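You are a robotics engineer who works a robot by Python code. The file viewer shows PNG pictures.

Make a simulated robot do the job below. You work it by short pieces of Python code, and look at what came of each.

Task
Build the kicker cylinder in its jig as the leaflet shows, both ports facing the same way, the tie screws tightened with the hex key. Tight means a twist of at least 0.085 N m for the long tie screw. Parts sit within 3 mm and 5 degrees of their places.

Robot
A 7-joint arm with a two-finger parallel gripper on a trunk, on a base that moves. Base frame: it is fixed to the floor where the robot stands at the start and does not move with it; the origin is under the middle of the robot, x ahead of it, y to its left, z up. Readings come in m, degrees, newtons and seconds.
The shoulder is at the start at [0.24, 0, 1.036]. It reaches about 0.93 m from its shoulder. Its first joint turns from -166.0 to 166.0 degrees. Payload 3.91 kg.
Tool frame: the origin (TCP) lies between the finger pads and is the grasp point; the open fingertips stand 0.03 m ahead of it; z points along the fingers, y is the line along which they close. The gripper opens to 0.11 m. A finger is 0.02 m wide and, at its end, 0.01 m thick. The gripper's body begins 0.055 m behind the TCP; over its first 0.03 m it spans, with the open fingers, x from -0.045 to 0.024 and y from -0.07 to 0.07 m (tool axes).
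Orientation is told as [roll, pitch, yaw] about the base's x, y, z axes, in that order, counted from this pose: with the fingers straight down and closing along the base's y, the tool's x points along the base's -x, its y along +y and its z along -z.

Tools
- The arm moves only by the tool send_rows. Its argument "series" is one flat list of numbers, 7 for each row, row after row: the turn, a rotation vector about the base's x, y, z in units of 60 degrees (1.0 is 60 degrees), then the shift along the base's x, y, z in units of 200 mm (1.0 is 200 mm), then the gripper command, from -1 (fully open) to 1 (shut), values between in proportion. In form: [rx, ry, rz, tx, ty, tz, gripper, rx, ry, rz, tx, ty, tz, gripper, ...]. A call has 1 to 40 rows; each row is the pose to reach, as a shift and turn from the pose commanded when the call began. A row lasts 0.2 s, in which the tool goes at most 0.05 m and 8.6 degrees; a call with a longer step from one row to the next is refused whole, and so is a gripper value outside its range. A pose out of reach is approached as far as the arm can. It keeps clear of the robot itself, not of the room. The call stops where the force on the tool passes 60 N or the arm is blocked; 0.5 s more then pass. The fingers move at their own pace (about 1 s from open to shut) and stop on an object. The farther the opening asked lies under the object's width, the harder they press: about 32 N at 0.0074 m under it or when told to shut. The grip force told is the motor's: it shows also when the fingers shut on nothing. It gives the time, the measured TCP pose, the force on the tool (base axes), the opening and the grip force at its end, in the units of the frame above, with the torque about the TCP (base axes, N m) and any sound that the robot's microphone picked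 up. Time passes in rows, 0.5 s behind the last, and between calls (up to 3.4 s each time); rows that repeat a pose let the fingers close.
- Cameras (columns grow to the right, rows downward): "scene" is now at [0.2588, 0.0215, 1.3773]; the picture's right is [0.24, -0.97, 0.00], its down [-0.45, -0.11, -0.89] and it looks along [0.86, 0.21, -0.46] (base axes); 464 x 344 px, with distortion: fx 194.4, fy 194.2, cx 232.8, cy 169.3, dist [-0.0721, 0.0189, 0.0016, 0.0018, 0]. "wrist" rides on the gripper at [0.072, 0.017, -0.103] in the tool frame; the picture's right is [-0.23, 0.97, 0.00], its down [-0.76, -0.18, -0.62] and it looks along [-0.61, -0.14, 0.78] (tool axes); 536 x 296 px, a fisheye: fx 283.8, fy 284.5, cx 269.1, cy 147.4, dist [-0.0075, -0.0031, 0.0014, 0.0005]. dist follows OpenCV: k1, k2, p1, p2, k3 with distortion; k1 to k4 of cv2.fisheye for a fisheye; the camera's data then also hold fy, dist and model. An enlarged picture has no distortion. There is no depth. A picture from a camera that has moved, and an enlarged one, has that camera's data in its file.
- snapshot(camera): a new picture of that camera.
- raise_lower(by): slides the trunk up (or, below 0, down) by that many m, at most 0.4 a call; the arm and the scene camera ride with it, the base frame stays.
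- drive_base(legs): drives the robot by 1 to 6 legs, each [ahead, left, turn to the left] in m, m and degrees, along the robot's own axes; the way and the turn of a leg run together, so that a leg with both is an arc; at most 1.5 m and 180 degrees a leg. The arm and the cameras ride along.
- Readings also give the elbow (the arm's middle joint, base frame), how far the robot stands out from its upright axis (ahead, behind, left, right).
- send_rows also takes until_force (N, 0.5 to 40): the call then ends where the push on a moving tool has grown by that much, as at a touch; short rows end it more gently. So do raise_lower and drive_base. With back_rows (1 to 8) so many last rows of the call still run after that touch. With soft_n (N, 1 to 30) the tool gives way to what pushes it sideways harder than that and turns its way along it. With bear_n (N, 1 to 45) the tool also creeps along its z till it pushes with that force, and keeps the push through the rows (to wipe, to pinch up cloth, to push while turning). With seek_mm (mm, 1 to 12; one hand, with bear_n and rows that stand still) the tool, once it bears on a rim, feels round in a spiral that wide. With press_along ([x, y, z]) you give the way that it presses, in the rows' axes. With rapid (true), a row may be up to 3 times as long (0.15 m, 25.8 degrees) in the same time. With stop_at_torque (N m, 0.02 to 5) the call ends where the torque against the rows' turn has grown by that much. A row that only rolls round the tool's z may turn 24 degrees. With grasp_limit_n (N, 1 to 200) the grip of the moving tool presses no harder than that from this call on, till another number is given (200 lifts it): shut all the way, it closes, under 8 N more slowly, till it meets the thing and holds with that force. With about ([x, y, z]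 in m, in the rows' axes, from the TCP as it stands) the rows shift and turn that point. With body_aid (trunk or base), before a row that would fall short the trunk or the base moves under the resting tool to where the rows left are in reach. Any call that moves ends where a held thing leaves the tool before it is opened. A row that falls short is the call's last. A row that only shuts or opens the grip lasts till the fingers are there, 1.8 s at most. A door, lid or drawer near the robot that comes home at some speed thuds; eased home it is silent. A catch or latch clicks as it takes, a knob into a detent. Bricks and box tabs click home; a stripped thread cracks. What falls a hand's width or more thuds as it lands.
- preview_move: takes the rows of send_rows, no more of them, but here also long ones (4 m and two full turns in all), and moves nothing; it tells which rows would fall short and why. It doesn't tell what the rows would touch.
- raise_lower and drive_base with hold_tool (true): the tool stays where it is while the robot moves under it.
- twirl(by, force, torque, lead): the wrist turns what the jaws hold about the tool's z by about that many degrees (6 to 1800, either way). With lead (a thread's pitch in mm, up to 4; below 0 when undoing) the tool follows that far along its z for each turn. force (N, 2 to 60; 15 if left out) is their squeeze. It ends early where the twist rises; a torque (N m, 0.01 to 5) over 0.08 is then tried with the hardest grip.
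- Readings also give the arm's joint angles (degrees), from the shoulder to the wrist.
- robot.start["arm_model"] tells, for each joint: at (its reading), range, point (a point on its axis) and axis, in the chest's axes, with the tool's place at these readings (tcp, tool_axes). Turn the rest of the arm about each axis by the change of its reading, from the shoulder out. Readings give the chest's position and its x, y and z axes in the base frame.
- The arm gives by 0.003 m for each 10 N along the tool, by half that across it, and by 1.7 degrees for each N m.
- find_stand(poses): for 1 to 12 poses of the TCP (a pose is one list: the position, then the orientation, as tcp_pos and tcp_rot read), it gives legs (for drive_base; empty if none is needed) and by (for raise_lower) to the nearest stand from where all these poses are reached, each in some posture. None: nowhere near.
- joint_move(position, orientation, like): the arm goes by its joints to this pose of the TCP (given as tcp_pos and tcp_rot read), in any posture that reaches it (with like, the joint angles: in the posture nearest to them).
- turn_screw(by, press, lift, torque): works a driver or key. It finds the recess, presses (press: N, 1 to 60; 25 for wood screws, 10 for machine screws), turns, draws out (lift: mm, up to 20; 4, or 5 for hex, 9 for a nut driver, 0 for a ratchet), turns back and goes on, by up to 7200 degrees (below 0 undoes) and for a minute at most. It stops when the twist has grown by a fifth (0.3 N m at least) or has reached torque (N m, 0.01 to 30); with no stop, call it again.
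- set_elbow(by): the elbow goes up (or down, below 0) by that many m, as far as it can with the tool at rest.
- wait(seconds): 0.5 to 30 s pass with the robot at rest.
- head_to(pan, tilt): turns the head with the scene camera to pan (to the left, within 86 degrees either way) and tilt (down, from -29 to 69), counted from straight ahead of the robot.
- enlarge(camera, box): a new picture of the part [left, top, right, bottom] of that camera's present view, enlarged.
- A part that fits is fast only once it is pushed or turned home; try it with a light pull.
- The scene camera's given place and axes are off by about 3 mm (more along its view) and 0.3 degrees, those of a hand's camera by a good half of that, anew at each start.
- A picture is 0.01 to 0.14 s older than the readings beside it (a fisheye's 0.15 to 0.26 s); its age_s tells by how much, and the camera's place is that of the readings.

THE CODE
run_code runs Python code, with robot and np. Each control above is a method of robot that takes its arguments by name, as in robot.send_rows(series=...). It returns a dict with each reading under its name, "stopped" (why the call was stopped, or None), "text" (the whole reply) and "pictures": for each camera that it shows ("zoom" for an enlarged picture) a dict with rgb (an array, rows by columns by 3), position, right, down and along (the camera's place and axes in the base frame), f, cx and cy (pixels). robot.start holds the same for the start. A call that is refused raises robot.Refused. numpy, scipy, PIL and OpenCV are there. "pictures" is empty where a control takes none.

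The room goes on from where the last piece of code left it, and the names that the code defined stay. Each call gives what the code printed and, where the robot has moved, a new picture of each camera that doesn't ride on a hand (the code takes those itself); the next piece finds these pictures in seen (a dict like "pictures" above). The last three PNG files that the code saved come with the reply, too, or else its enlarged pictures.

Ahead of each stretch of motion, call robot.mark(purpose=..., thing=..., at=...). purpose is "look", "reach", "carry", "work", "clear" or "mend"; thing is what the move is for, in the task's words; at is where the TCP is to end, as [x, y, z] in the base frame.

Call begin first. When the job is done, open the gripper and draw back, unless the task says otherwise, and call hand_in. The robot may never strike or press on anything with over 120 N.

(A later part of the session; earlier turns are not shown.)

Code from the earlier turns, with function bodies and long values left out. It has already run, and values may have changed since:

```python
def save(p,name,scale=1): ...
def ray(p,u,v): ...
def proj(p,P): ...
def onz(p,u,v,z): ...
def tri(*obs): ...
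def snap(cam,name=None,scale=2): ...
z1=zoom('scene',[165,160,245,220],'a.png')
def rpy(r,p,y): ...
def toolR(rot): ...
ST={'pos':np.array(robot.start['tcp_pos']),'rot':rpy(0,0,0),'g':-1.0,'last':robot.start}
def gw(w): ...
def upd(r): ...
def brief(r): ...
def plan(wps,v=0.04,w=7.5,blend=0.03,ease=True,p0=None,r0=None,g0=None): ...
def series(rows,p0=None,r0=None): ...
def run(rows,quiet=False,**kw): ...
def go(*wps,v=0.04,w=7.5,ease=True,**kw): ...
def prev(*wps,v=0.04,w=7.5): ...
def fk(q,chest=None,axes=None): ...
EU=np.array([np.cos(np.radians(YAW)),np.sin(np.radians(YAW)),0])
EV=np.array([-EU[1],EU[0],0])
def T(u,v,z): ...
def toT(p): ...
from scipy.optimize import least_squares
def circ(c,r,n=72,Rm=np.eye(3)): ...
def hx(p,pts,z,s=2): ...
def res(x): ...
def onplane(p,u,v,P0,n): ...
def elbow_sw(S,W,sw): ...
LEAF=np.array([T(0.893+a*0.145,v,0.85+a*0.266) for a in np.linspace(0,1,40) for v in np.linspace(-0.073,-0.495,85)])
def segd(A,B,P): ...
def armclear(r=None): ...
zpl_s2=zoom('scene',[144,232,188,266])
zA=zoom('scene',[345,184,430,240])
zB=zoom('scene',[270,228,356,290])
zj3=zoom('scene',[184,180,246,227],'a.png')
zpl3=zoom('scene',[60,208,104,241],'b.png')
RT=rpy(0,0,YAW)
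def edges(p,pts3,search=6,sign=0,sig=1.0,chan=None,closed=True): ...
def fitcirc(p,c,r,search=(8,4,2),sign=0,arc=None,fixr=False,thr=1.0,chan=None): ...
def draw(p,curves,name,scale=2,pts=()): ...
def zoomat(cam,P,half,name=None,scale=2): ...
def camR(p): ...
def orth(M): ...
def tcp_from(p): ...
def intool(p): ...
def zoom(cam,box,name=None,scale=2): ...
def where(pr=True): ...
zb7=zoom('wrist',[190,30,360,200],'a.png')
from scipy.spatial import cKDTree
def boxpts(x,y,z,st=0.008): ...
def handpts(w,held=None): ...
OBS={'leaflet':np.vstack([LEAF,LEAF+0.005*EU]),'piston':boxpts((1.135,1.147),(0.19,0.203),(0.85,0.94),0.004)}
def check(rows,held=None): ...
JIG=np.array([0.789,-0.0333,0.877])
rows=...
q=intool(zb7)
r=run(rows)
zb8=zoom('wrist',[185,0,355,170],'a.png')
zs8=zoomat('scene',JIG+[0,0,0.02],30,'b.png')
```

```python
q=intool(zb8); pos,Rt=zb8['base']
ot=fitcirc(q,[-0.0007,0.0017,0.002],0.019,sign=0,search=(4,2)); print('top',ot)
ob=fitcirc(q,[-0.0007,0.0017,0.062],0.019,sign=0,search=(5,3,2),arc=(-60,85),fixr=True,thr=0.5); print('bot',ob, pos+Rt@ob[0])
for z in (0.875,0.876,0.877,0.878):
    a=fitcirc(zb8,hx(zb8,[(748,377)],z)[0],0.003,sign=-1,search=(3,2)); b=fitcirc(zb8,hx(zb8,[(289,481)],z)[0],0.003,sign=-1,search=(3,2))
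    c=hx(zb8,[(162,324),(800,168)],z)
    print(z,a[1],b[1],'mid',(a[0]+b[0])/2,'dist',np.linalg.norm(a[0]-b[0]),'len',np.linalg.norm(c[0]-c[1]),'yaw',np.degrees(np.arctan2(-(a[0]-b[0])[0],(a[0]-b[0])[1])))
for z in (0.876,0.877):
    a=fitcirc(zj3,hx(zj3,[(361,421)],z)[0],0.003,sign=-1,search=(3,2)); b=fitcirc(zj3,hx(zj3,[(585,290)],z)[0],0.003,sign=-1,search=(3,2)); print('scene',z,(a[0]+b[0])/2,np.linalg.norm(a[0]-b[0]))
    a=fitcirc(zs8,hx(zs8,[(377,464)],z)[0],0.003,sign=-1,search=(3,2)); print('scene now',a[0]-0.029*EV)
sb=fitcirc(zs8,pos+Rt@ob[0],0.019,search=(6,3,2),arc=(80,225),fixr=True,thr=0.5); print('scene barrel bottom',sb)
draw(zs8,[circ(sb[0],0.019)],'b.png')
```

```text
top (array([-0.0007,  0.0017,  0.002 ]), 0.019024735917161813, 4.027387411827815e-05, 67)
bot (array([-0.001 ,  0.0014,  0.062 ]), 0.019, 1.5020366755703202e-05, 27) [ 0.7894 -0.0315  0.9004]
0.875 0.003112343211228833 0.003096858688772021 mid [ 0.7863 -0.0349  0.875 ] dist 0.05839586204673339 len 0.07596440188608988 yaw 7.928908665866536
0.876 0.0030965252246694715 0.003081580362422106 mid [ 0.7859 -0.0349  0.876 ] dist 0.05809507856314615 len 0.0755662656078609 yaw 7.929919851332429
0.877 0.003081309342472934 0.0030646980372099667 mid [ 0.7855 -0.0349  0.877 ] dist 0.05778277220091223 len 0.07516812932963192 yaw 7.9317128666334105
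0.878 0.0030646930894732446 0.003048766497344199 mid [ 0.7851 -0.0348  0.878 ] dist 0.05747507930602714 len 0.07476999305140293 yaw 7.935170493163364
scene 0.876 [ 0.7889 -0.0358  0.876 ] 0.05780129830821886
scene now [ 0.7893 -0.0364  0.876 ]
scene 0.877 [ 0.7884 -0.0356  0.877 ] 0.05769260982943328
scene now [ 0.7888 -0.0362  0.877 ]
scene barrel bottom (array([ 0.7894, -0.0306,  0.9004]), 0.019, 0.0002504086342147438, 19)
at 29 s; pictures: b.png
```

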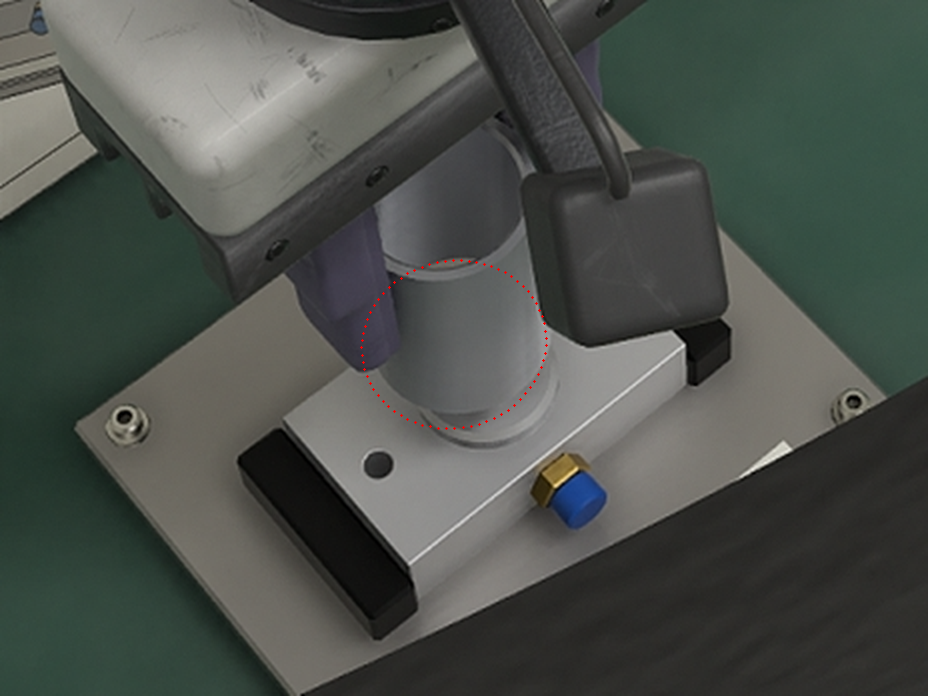

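```python
def ptcirc(p,pts,z,r,s=2):
    P=hx(p,pts,z,s)[:,:2]; A=np.c_[2*P,np.ones(len(P))]; c=np.linalg.lstsq(A,(P**2).sum(1),rcond=None)[0][:2]
    o=least_squares(lambda x:np.linalg.norm(P-x,axis=1)-r,c,x_scale=0.001); return np.r_[o.x,z]
c0=ptcirc(zs8,[(385,378),(410,402),(450,413),(490,410),(525,392),(548,358)],0.9004,0.019)
print(c0,fitcirc(zs8,c0,0.019,search=(2,),arc=(80,225),fixr=True,thr=0.3))
tgt=ST['pos']+[-0.0035,-0.0033,-0.0155]
r=go((tgt,RT,None),v=0.012); where()
def meas_bar(name='a.png'):
    z=zoom('wrist',[175,0,365,190],name); q=intool(z); pos,Rt=z['base']
    ob=fitcirc(q,[-0.001,0.0014,0.062],0.019,sign=0,search=(3,2),arc=(-60,85),fixr=True,thr=0.5); print('bot',ob[0],pos+Rt@ob[0])
    return z
def holes(z,c,zz,rr=0.0031):
    c=np.array([c[0],c[1],zz]); a=fitcirc(z,c+0.029*EV,rr,sign=-1,search=(8,4,2)); b=fitcirc(z,c-0.029*EV,rr,sign=-1,search=(8,4,2))
    k=0.058/np.linalg.norm(a[0]-b[0]); A=z['position']+k*(a[0]-z['position']); B=z['position']+k*(b[0]-z['position'])
    print('holes r %.4f %.4f'%(a[1]*k,b[1]*k),'mid',(A+B)/2,'yaw %.2f'%np.degrees(np.arctan2(-(A-B)[0],(A-B)[1]))); return A,B
z=meas_bar(); holes(z,[0.7858,-0.0349],0.8763)
```

```text
[ 0.791  -0.0338  0.9004] (array([ 0.7917, -0.0335,  0.9004]), 0.019, 4.9003694495107844e-05, 24)
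stopped: None | time_s=30.4 tcp_pos=[0.7846, -0.0354, 0.947] tcp_rot=[0.0, 0.0, 8.1] wrist_force=[0.0, -0.3, 0.1] ft_torque=[0.02, 0.0, -0.01] gripper_width=0.037 grasp_force=25.3 joint angles=[-50.1, 105.0, 96.3, 145.8, 86.4, 74.0, 69.2] elbow=[0.8261, 0.3124, 1.25]
   extra: {"joints allow a turn about the tool's z of": [100.0, -240.0], 'stops so far': 1}
true tcp [ 0.7854 -0.0349  0.9468] table [ 0.7723 -0.1466  0.9468] rot [ 0.0326 -0.0291  8.2169] | cmd [ 0.7855 -0.0366  0.9465] [0.  0.  8.2]
bot [-0.001   0.0015  0.062 ] [ 0.7862 -0.0332  0.8848]
holes r 0.0031 0.0031 mid [ 0.787  -0.0335  0.8774] yaw 8.02
at 30 s; pictures: scene, a.png
```

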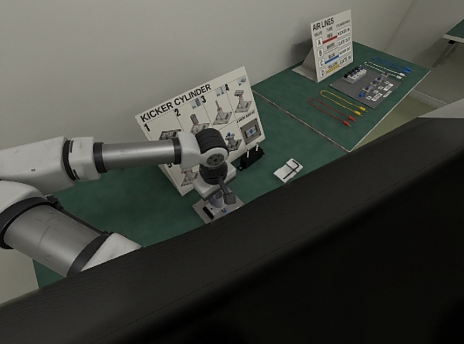

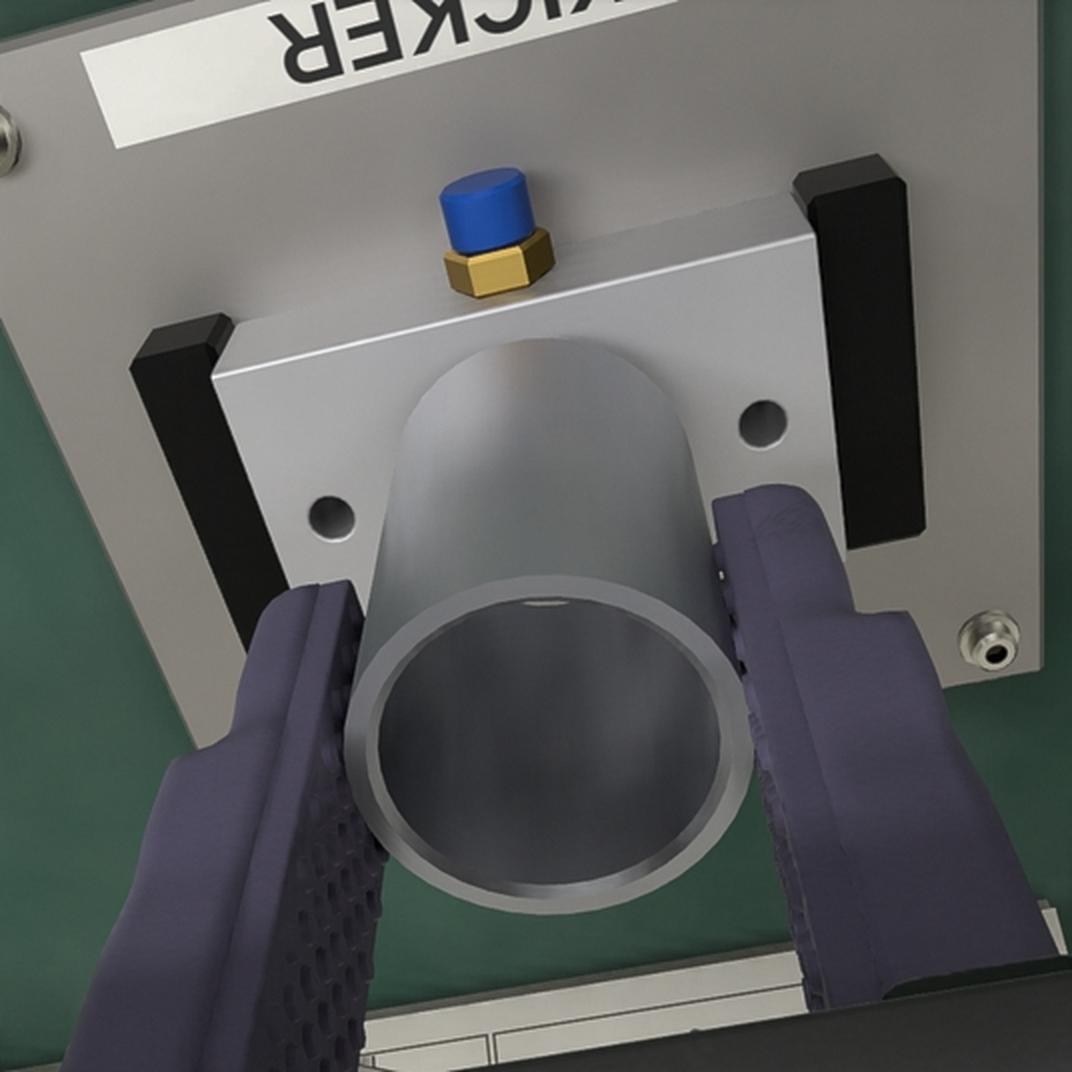

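```python
p=ST['pos'].copy()
rows=[(p+[0.0006,-0.0003,-d],RT,1.0) for d in (0.002,0.004,0.0055,0.007,0.008,0.009,0.010)]
r=run(rows,until_force=5); where()
z=meas_bar(); holes(z,[0.7865,-0.034],0.877)
zs9=zoomat('scene',JIG+[0,0,0.02],30,'b.png')
```

```text
stopped: stopped in row 7: the force on the tool changed by as much as was asked; the commanded pose now lies on the row's line, as far along as the tool got | time_s=32.3 tcp_pos=[0.7856, -0.0353, 0.9386] tcp_rot=[0.0, 0.0, 8.1] wrist_force=[0.4, 0.1, 0.1] ft_torque=[0.02, 0.01, 0.0] gripper_width=0.037 grasp_force=24.7 joint angles=[-49.6, 104.6, 97.7, 145.7, 87.9, 73.6, 68.8] elbow=[0.8299, 0.3064, 1.2468]
   extra: {"joints allow a turn about the tool's z of": [100.0, -240.0], 'stops so far': 1, 'stopped in row 7': "the force on the tool changed by as much as was asked; the commanded pose now lies on the row's line, as far along as the tool got"}
true tcp [ 0.787  -0.036   0.9393] table [ 0.7739 -0.1479  0.9393] rot [-0.0573 -0.0661  8.2248] | cmd [ 0.7856 -0.0353  0.9386] [0.  0.  8.1]
bot [-0.001   0.0015  0.062 ] [ 0.7879 -0.0345  0.8773]
holes r 0.0031 0.0031 mid [ 0.7881 -0.0343  0.8771] yaw 8.11
at 32 s; pictures: scene, a.png, b.png
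```

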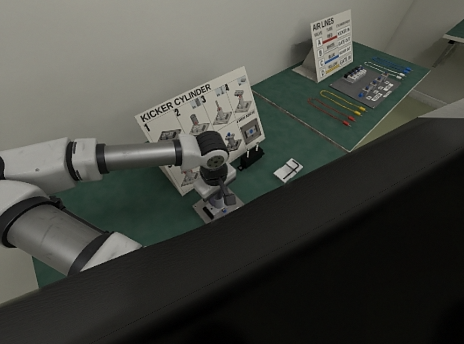

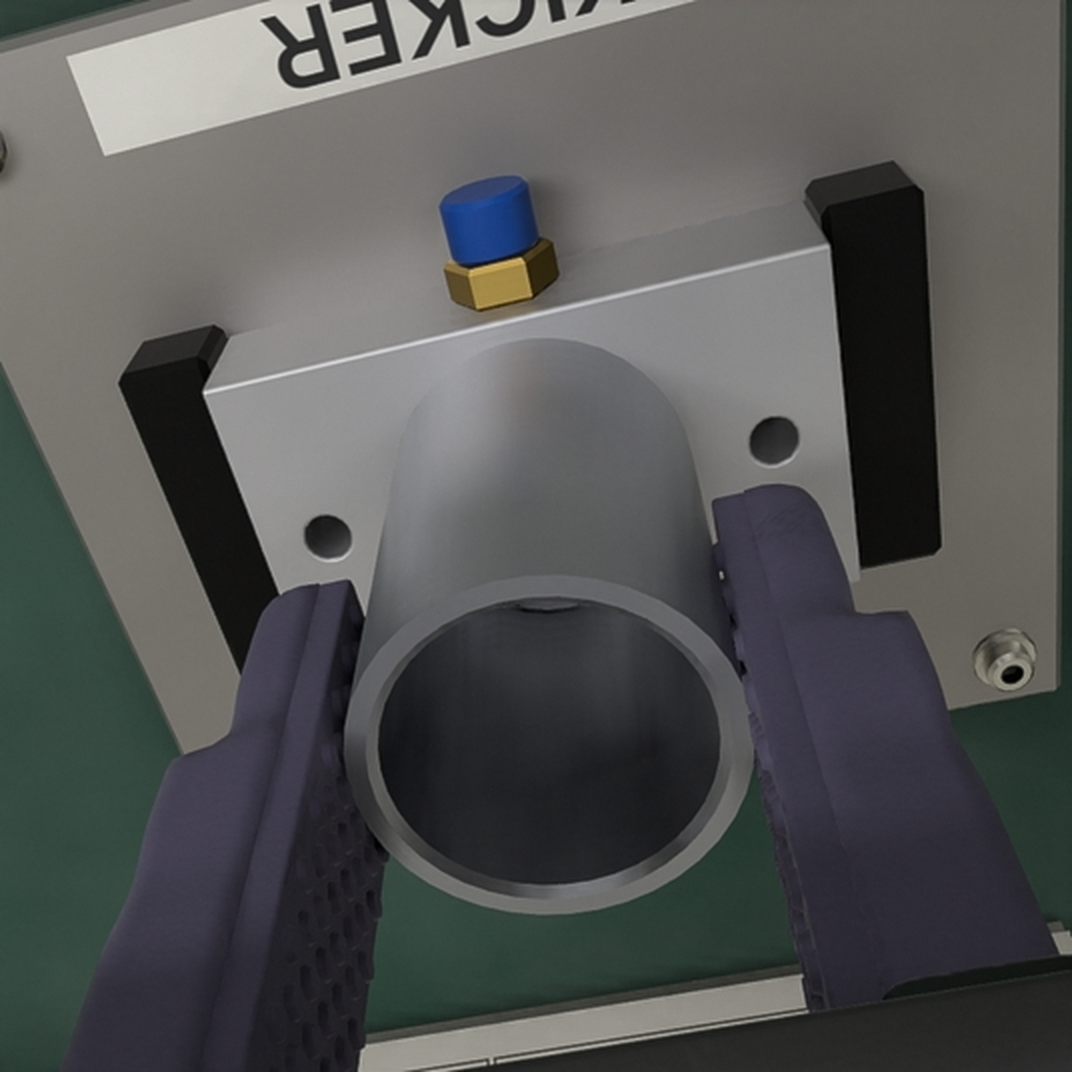

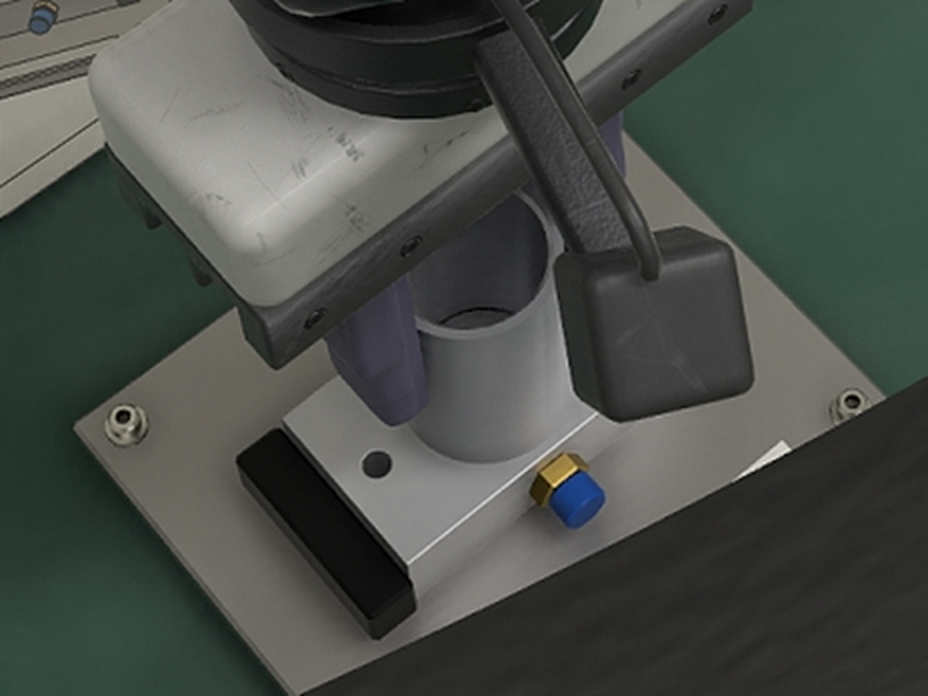

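```python
ST['pos']=np.array([0.7861,-0.0369,0.939]); ST['rot']=RT
JC=np.array([0.7863,-0.0367,0])
robot.mark(purpose='clear',thing='barrel of the kicker cylinder',at=list(ST['pos']+[0,0,0.02]))
r=run([(ST['pos'],RT,gw(0.052))],quiet=True); print(r['gripper_width'])
PIS=np.array([1.1405,0.195,0.940])
rows=plan([(ST['pos']+[0,0,0.055],RT,None,0.025),(T(0.90,0.05,1.01),RT,gw(0.04)),(T(1.10,0.045,1.0),RT,gw(0.034)),(PIS+[0,0,0.045],RT,None,0.03)],v=0.045)
check(rows)
robot.mark(purpose='reach',thing='piston of the kicker cylinder',at=list(PIS+[0,0,0.003]))
r=run(rows); where()
zp5=zoomat('wrist',PIS-[0,0,0.025],50,'a.png')
q=intool(zp5); pos,Rt=zp5['base']
for z in (0.938,0.939,0.940):
    o=fitcirc(zp5,[1.141,0.1962,z],0.006,sign=1,search=(20,8,3,2)); print(o,Rt.T@(o[0]-pos))
o=fitcirc(zp5,[1.141,0.1962,0.8625],0.0157,sign=1,search=(14,6,3,2)); print(o,Rt.T@(o[0]-pos))
zs10=zoomat('scene',JIG+[0,0,0.03],30,'b.png')
```

```text
0.0522
16 rows; clearances {'leaflet': 0.049, 'piston': 0.017}
stopped: None | time_s=36.7 tcp_pos=[1.1396, 0.1944, 0.9854] tcp_rot=[-0.1, 0.1, 8.3] wrist_force=[-0.4, -0.1, 0.0] ft_torque=[-0.01, 0.0, 0.01] gripper_width=0.0349 grasp_force=0.1 joint angles=[-55.9, 97.3, 94.3, 77.9, 81.8, 87.4, 141.9] elbow=[0.8127, 0.3423, 1.203]
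   extra: {"joints allow a turn about the tool's z of": [30.0, -320.0], 'stops so far': 1}
true tcp [1.1396 0.1971 0.9855] table [1.1561 0.0325 0.9855] rot [-0.0649  0.0554  8.3578] | cmd [1.1405 0.195  0.985 ] [0.  0.  8.2]
(array([1.1406, 0.197 , 0.938 ]), 0.006044421549469601, 1.4180927500403659e-05, 72) [-0.001  -0.0002  0.0474]
(array([1.1401, 0.197 , 0.939 ]), 0.006004134937446565, 1.1383614883789077e-05, 72) [-0.0005 -0.0001  0.0464]
(array([1.1396, 0.197 , 0.94  ]), 0.005964378020755612, 1.3875126768308956e-05, 72) [-0.      0.      0.0455]
(array([1.1407, 0.1971, 0.8625]), 0.01573131980198451, 2.103244098786497e-05, 61) [-0.0012  0.      0.1229]
at 37 s; pictures: scene, a.png, b.png
```

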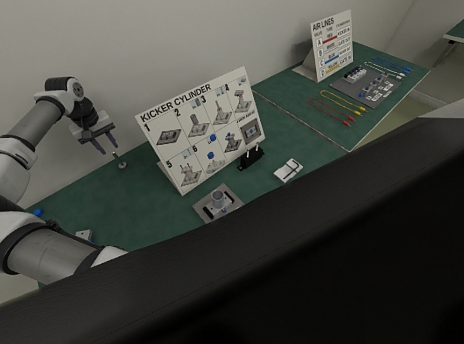

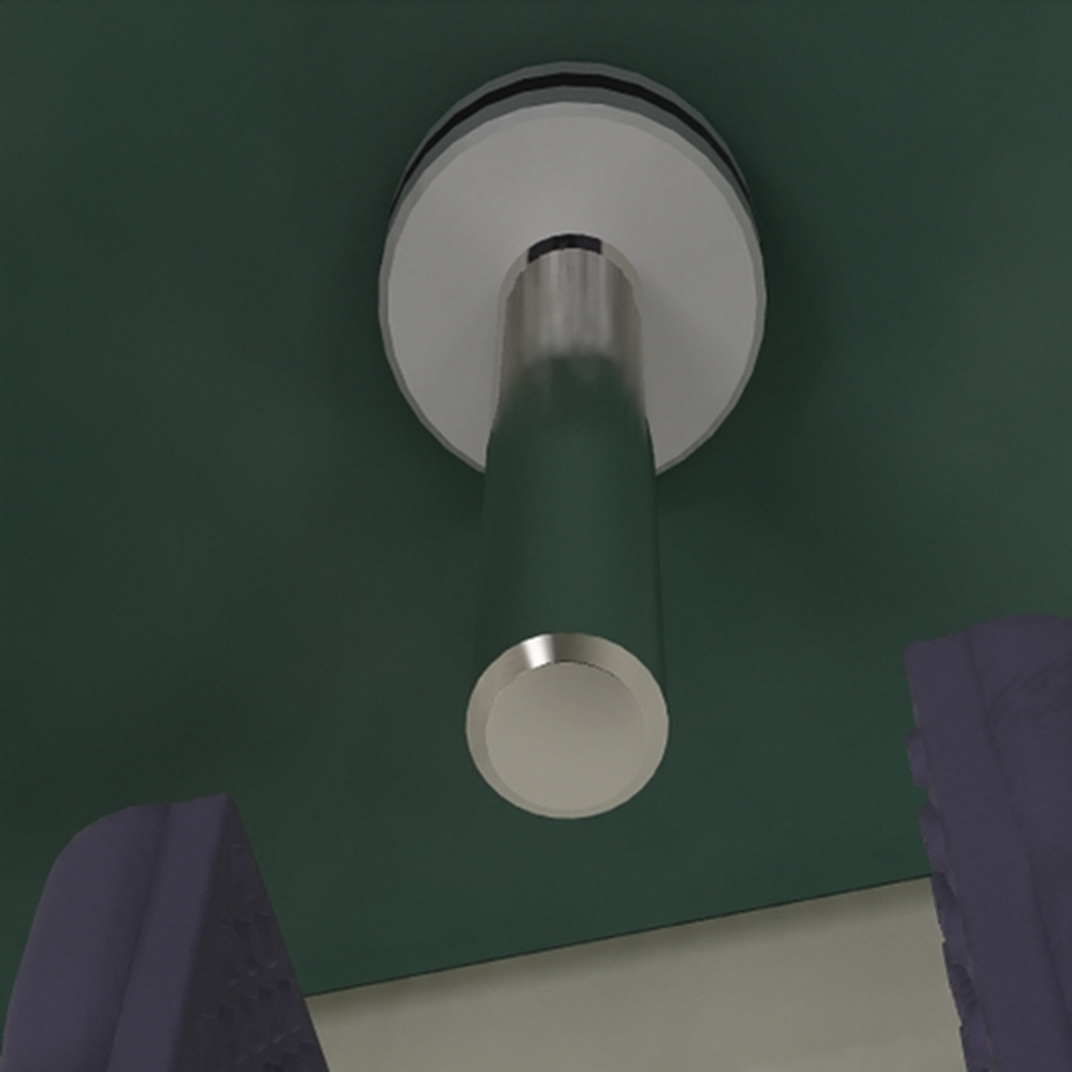

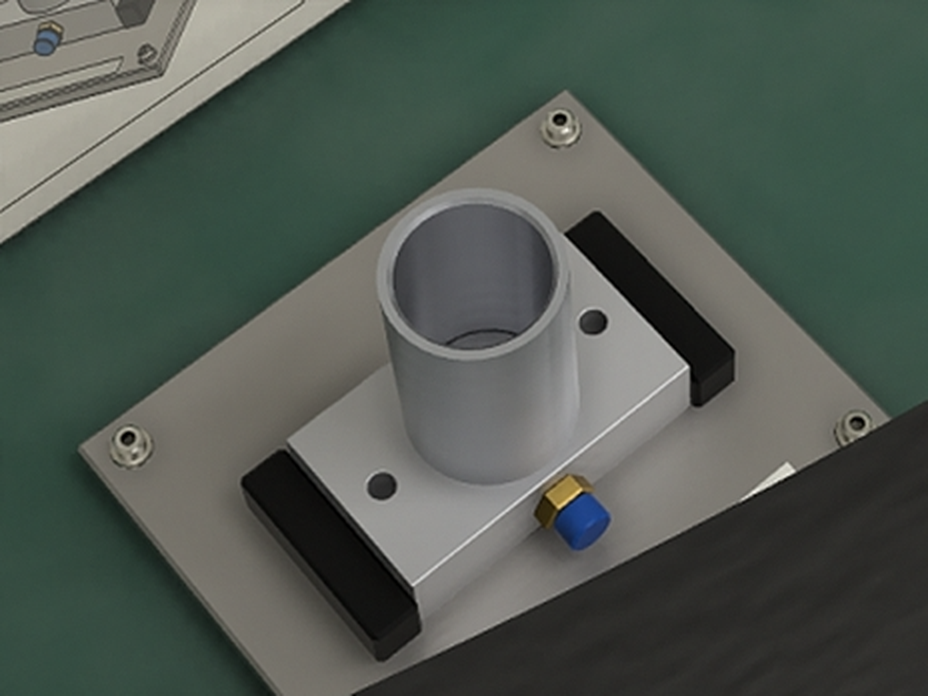

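```python
PG=np.array([*(ST['pos']-0.0016*EV)[:2],0.943])
r=go((PG,RT,gw(0.024)),v=0.022)
r=run([(PG,RT,1.0)],grasp_limit_n=200); where()
z=zoom('wrist',[195,0,355,160],'b.png'); q=intool(z)
o=fitcirc(q,[-0.001,0.0016,0.0805],0.0157,sign=1,search=(10,4,2)); print(o)
assert 0.008<r['gripper_width']<0.0135
rows=plan([(PG+[0,0,0.03],RT,None,0.02),(T(1.08,0.05,1.02),RT,None),(T(0.93,0.035,1.055),RT,None),(JC+[0.005,0.008,1.06],RT,None),(JC+[0,0,1.047],RT,None,0.015)],v=0.042)
del OBS['piston']; OBS['barrel']=boxpts((0.767,0.806),(-0.056,-0.017),(0.85,0.937),0.004)
check(rows,boxpts((-.016,.016),(-.016,.016),(0.08,0.094)))
robot.mark(purpose='carry',thing='piston of the kicker cylinder',at=list(JC+[0,0,0.975]))
r=run(rows); where()
zp6=zoom('wrist',[195,0,355,160],'a.png')
```

```text
stopped: None | time_s=38.0 tcp_pos=[1.1403, 0.1945, 0.9442] tcp_rot=[-0.1, 0.1, 8.3] wrist_force=[-0.9, 0.9, 0.5] ft_torque=[0.03, 0.01, 0.01] gripper_width=0.0255 grasp_force=0.2 joint angles=[-55.8, 94.3, 96.7, 78.4, 84.2, 84.3, 141.3] elbow=[0.811, 0.3456, 1.1826]
   extra: {"joints allow a turn about the tool's z of": [30.0, -330.0], 'stops so far': 1}
stopped: None | time_s=39.0 tcp_pos=[1.1402, 0.1944, 0.9439] tcp_rot=[-0.1, 0.1, 8.3] wrist_force=[0.3, 0.1, -0.7] ft_torque=[0.01, 0.0, 0.03] gripper_width=0.0112 grasp_force=32.1 joint angles=[-55.8, 94.3, 96.8, 78.4, 84.2, 84.2, 141.3] elbow=[0.811, 0.3456, 1.1826]
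   extra: {'mean force': [-0.22, 0.22, 0.12], "joints allow a turn about the tool's z of": [30.0, -330.0], 'stops so far': 1}
true tcp [1.1402 0.1943 0.9441] table [1.1562 0.0297 0.9441] rot [-0.0949  0.1062  8.3865] | cmd [1.1407 0.1934 0.943 ] [0.  0.  8.2]
(array([-0.0015,  0.0018,  0.0805]), 0.015616848528607917, 4.9829549500040454e-05, 61)
16 rows; clearances {'leaflet': 0.044, 'barrel': 0.016}
stopped: None | time_s=42.7 tcp_pos=[0.785, -0.0366, 1.0492] tcp_rot=[-0.1, 0.1, 8.3] wrist_force=[0.1, 0.3, -0.9] ft_torque=[0.01, -0.01, -0.03] gripper_width=0.0112 grasp_force=32.2 joint angles=[-54.3, 108.5, 75.8, 143.1, 67.7, 83.2, 73.6] elbow=[0.8031, 0.326, 1.2828]
   extra: {"joints allow a turn about the tool's z of": [100.0, -250.0], 'stops so far': 1}
true tcp [ 0.7862 -0.036   1.0478] table [ 0.773  -0.1477  1.0478] rot [-0.0812  0.0792  8.4189] | cmd [ 0.7863 -0.0367  1.047 ] [0.  0.  8.2]
at 43 s; pictures: scene, b.png, a.png
```

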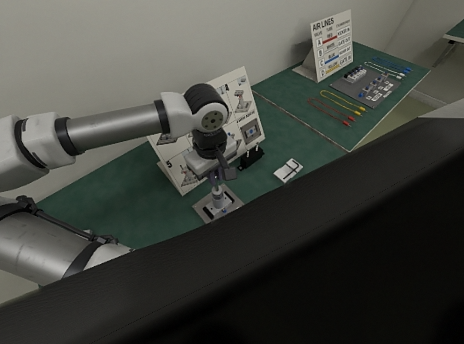

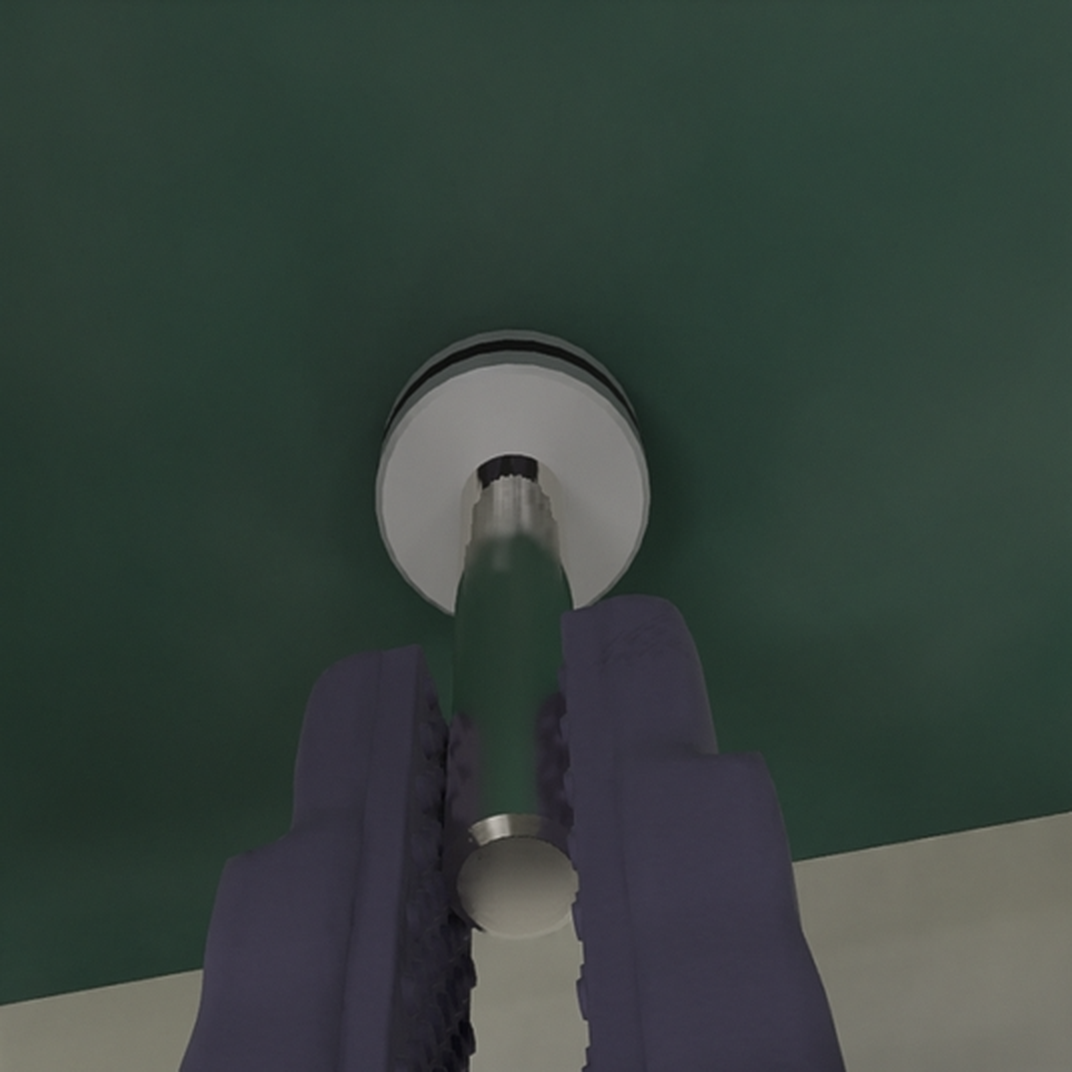

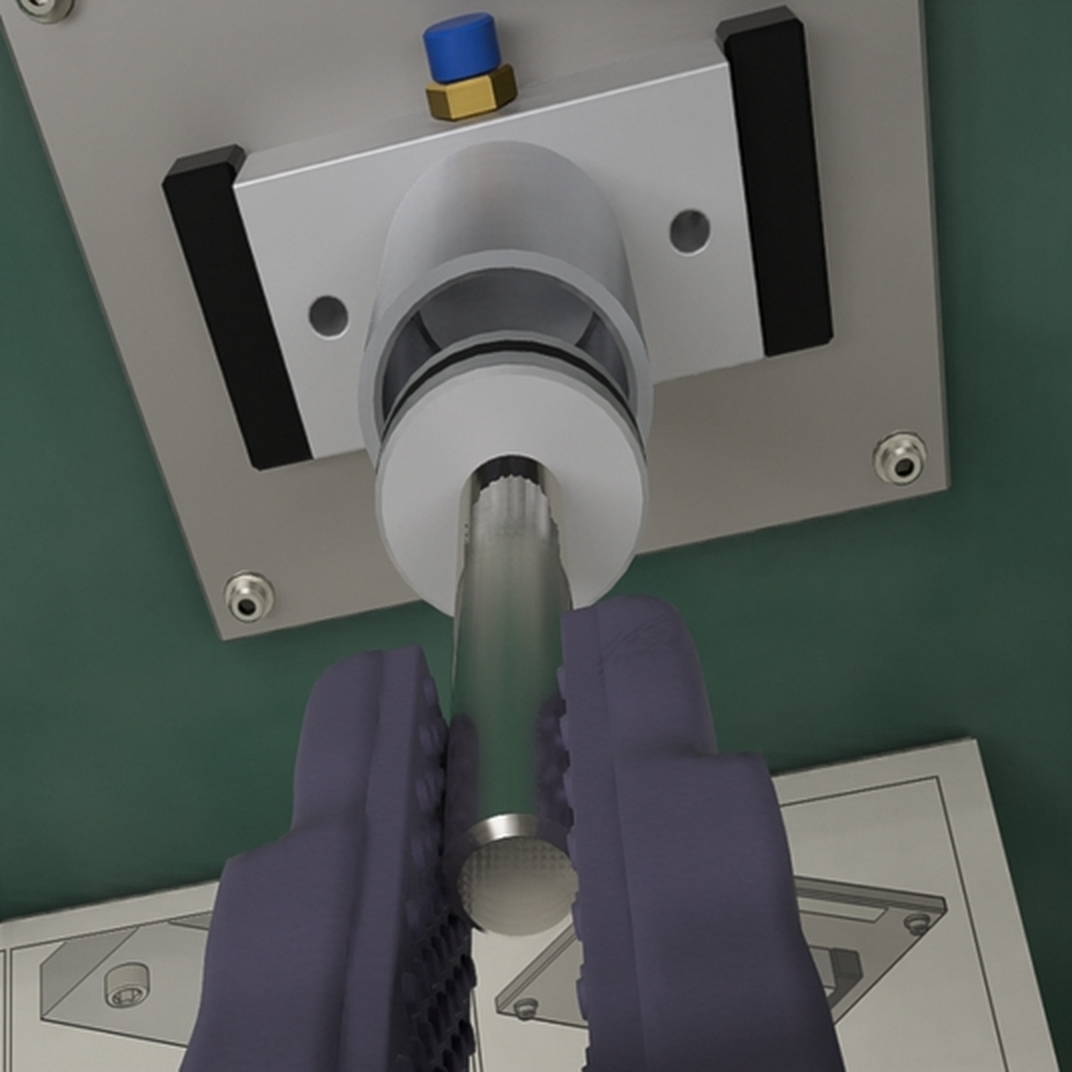

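```python
z=zoom('wrist',[228,15,316,103]); q=intool(z); pos,Rt=z['base']
A,B=holes(z,[0.787,-0.0345],0.877); zt=(A[2]+B[2])/2+0.06
ob=fitcirc(z,[*((A+B)/2)[:2],zt],0.019,sign=0,search=(5,3,2),arc=(75,270),fixr=True,thr=0.5); print('barrel top',ob)
ot=fitcirc(q,[-0.002,0.0017,0.082],0.01573,sign=1,search=(5,3,2),arc=(100,280),fixr=False); print('piston top',ot,pos+Rt@ot[0])
op=fitcirc(q,[-0.002,0.0017,0.093],0.01573,sign=0,search=(4,2),arc=(-50,75),fixr=True,thr=0.5); print('piston bot',op,pos+Rt@op[0])
draw(z,[circ(ob[0],0.019),circ(pos+Rt@ot[0],ot[1]),circ(pos+Rt@op[0],op[1])],'a.png')
zs=zoomat('scene',JC+[0,0,0.94],22)
a=fitcirc(zs10,[0.789,-0.036,0.937],0.019,sign=0,search=(8,4,2),fixr=True); print('scene barrel top (before)',a)
draw(zs,[circ(a[0],0.019),circ(a[0]+[0,0,0.029],0.0157)],'b.png')
```

```text
holes r 0.0031 0.0031 mid [ 0.7871 -0.0345  0.8768] yaw 7.94
barrel top (array([ 0.7869, -0.0348,  0.9368]), 0.019, 1.7867023132524945e-05, 38)
piston top (array([-0.0035,  0.0014,  0.082 ]), 0.014940680169546717, 7.892185493213986e-05, 21) [ 0.7893 -0.0342  0.9658]
piston bot (array([-0.0019,  0.0017,  0.093 ]), 0.01573, 2.4808414103547755e-05, 25) [ 0.7878 -0.0342  0.9548]
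scene barrel top (before) (array([ 0.7906, -0.0358,  0.937 ]), 0.019, 0.00023036808919715476, 37)
at 43 s; pictures: a.png, b.png
```

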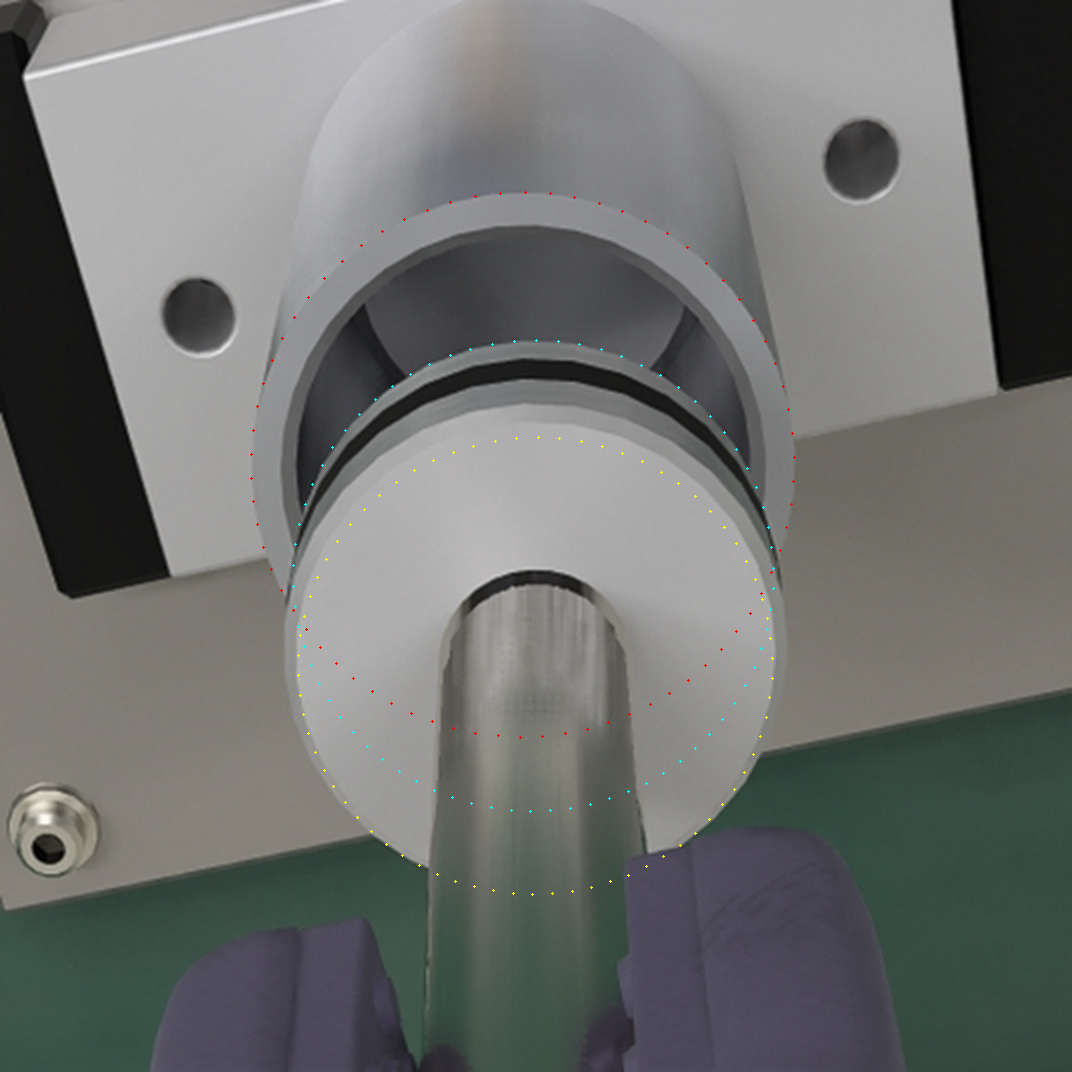

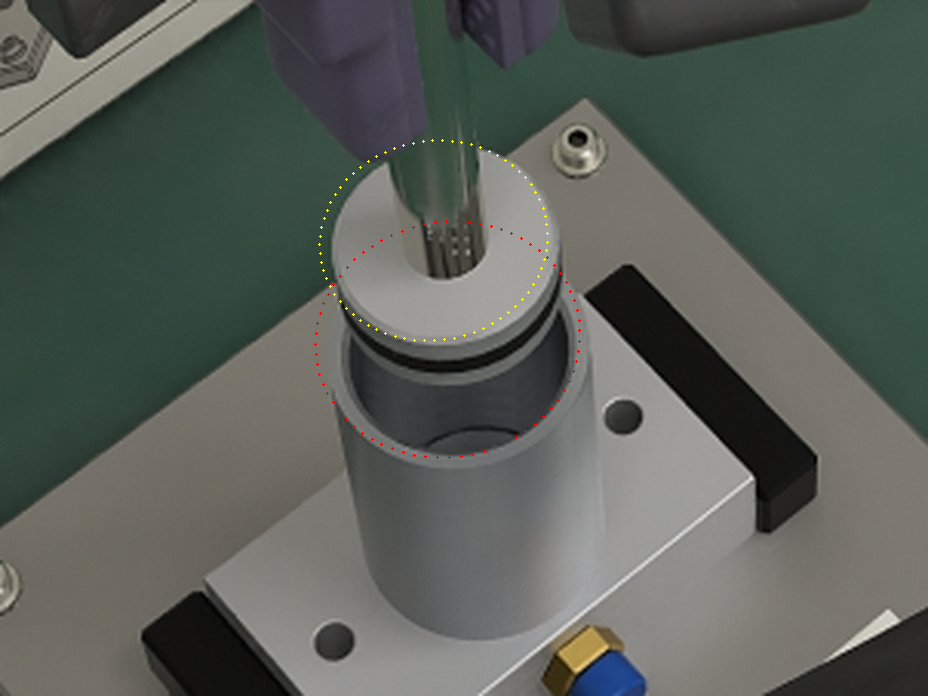

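```python
p=ST['pos']+[-0.0009,-0.0005,0]; p_line=p.copy()
ds=[0.005,0.010,0.014,0.016,0.0175,0.019,0.021,0.024,0.028,0.033,0.038,0.043,0.048,0.053,0.058,0.063,0.067,0.070,0.0715,0.073,0.0745,0.076]
r=run([(p-[0,0,d],RT,1.0) for d in ds],until_force=6); where()
z=zoom('wrist',[175,0,365,190],'a.png'); holes(z,[0.787,-0.0345],0.877)
zs=zoomat('scene',JC+[0,0,0.92],26,'b.png')
```

```text
stopped: stopped in row 22: the force on the tool changed by as much as was asked; the commanded pose now lies on the row's line, as far along as the tool got | time_s=47.5 tcp_pos=[0.7851, -0.0372, 0.9767] tcp_rot=[0.0, 0.0, 8.3] wrist_force=[0.9, 0.0, 0.4] ft_torque=[0.07, -0.06, 0.02] gripper_width=0.0112 grasp_force=32.0 joint angles=[-51.5, 105.2, 89.7, 145.7, 81.1, 77.5, 70.1] elbow=[0.8236, 0.3169, 1.253]
   extra: {"joints allow a turn about the tool's z of": [100.0, -240.0], 'stops so far': 1, 'stopped in row 22': "the force on the tool changed by as much as was asked; the commanded pose now lies on the row's line, as far along as the tool got"}
true tcp [ 0.785  -0.0365  0.977 ] table [ 0.7718 -0.1481  0.977 ] rot [-0.0144 -0.1123  8.3456] | cmd [ 0.7851 -0.0372  0.9767] [0.  0.  8.3]
holes r 0.0031 0.0031 mid [ 0.7871 -0.0339  0.8778] yaw 7.85
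at 47 s; pictures: scene, a.png, b.png
```

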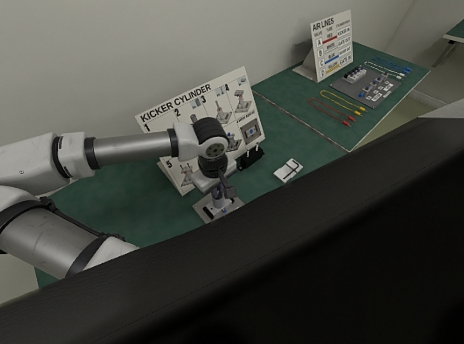

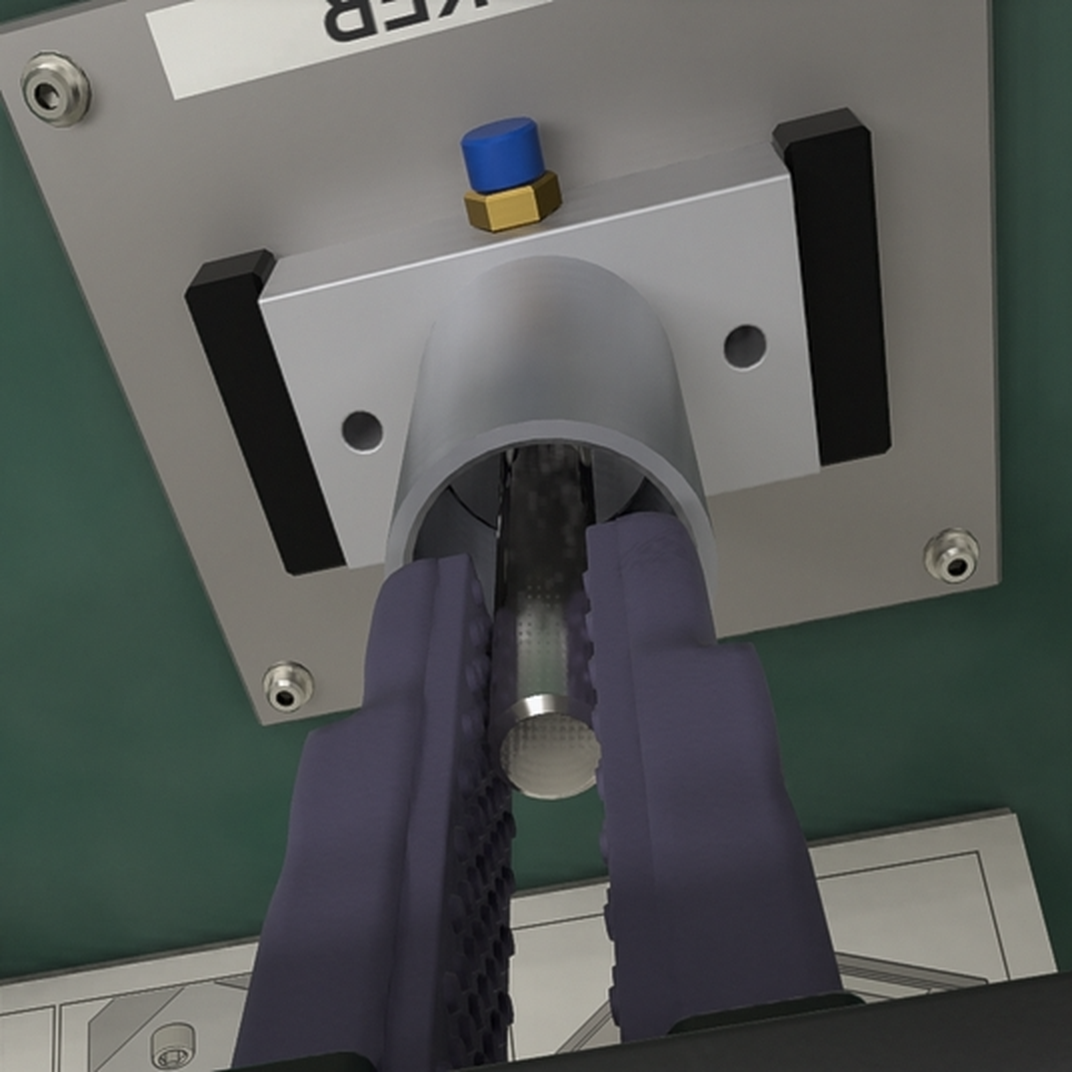

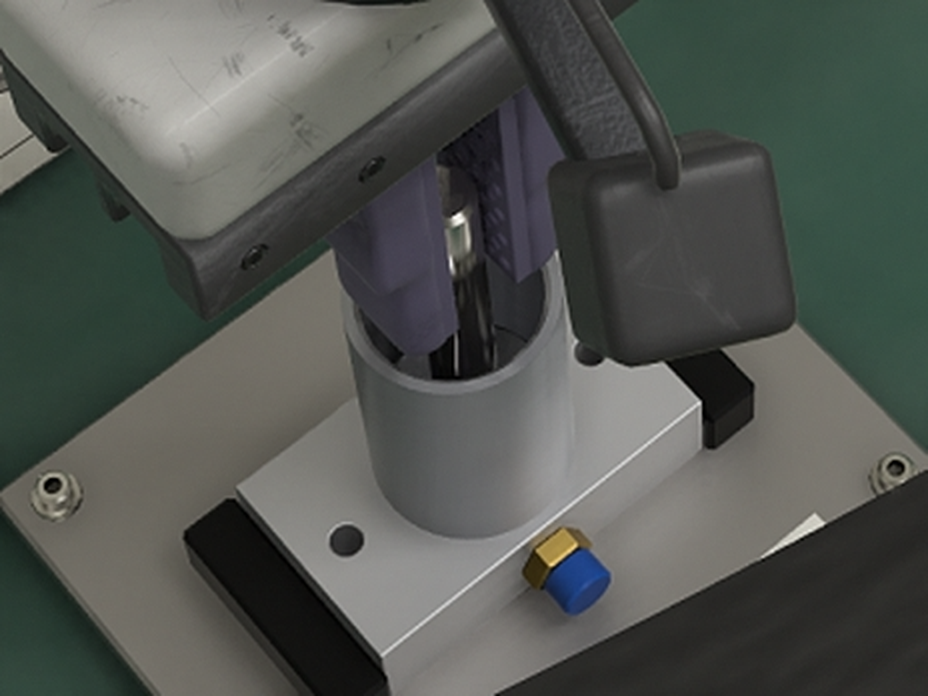

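```python
prs={'A':((402,130),(296,354)),'B':((659,120),(372,390)),'C':((477,567),(225,484)),'D':((200,578),(150,442)),'h1':((510,173),(317,381)),'hc':((438,340),(262,415)),'h2':((362,516),(204,450)),'Bb':((710,152),(374,419)),'Cb':((536,591),(229,514))}
PP={}
for k,(a,b) in prs.items():
    PP[k],e=tri((zpl3,a[0]/2-.25,a[1]/2-.25),(z1,b[0]/2-.25,b[1]/2-.25)); print(k,PP[k],e[0])
for zt in (0.866,0.869,0.871):
    P={k:hx(zpl3,[a],zt)[0] for k,(a,b) in prs.items()}; d=P['h2']-P['h1']
    print(zt,P['hc'],np.linalg.norm(d),'yaw',np.degrees(np.arctan2(-d[0],d[1])),np.linalg.norm(P['B']-P['C']),np.linalg.norm(P['A']-P['B']),[ (round(zb,3),np.round(np.linalg.norm((hx(zpl3,[prs['Bb'][0]],zb)[0]-P['B'])[:2]),4)) for zb in (zt-0.014,zt-0.016,zt-0.018)])
print(fitcirc(zpl3,P['hc'],0.0065,sign=-1,search=(4,2)),fitcirc(zpl3,P['h1'],0.0035,sign=-1,search=(4,2)))
save(zA,'a.png',2.5); save(zB,'b.png',2.5); save(zpl_s2,'c.png',2)
```

```text
A [0.9524 0.3953 0.8694] 0.0014532928377430393
B [0.9352 0.3547 0.8699] 0.0012423862000444617
C [0.8668 0.3847 0.8683] 0.001495790650536158
D [0.8832 0.4241 0.8692] 0.0014554444841131426
h1 [0.9357 0.3783 0.87  ] 0.0015308870290024579
hc [0.9093 0.3896 0.8696] 0.0015774813924823495
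h2 [0.8828 0.4009 0.8696] 0.001742330063207998
Bb [0.9347 0.3547 0.8562] 0.0014718580561813585
Cb [0.8666 0.3845 0.8544] 0.0016762898151254013
0.866 [0.9115 0.39   0.866 ] 0.05789493486239 yaw 67.42410354792239 0.0755248488686756 0.04360263077932108 [(0.852, np.float64(0.0005)), (0.85, np.float64(0.0013)), (0.848, np.float64(0.003))]
0.869 [0.9095 0.3882 0.869 ] 0.057602141867469064 yaw 67.42410354792237 0.0751428958231495 0.043382118486101406 [(0.855, np.float64(0.0004)), (0.853, np.float64(0.0013)), (0.851, np.float64(0.0031))]
0.871 [0.9082 0.387  0.871 ] 0.05740694653752165 yaw 67.42410354792236 0.07488826045946548 0.04323511029062154 [(0.857, np.float64(0.0004)), (0.855, np.float64(0.0014)), (0.853, np.float64(0.0031))]
(array([0.9081, 0.387 , 0.871 ]), 0.00634087969168642, 2.682369734855394e-05, 72) (array([0.9346, 0.376 , 0.871 ]), 0.0034093301120847424, 6.299462035101321e-05, 72)
at 47 s; pictures: a.png, b.png, c.png
```

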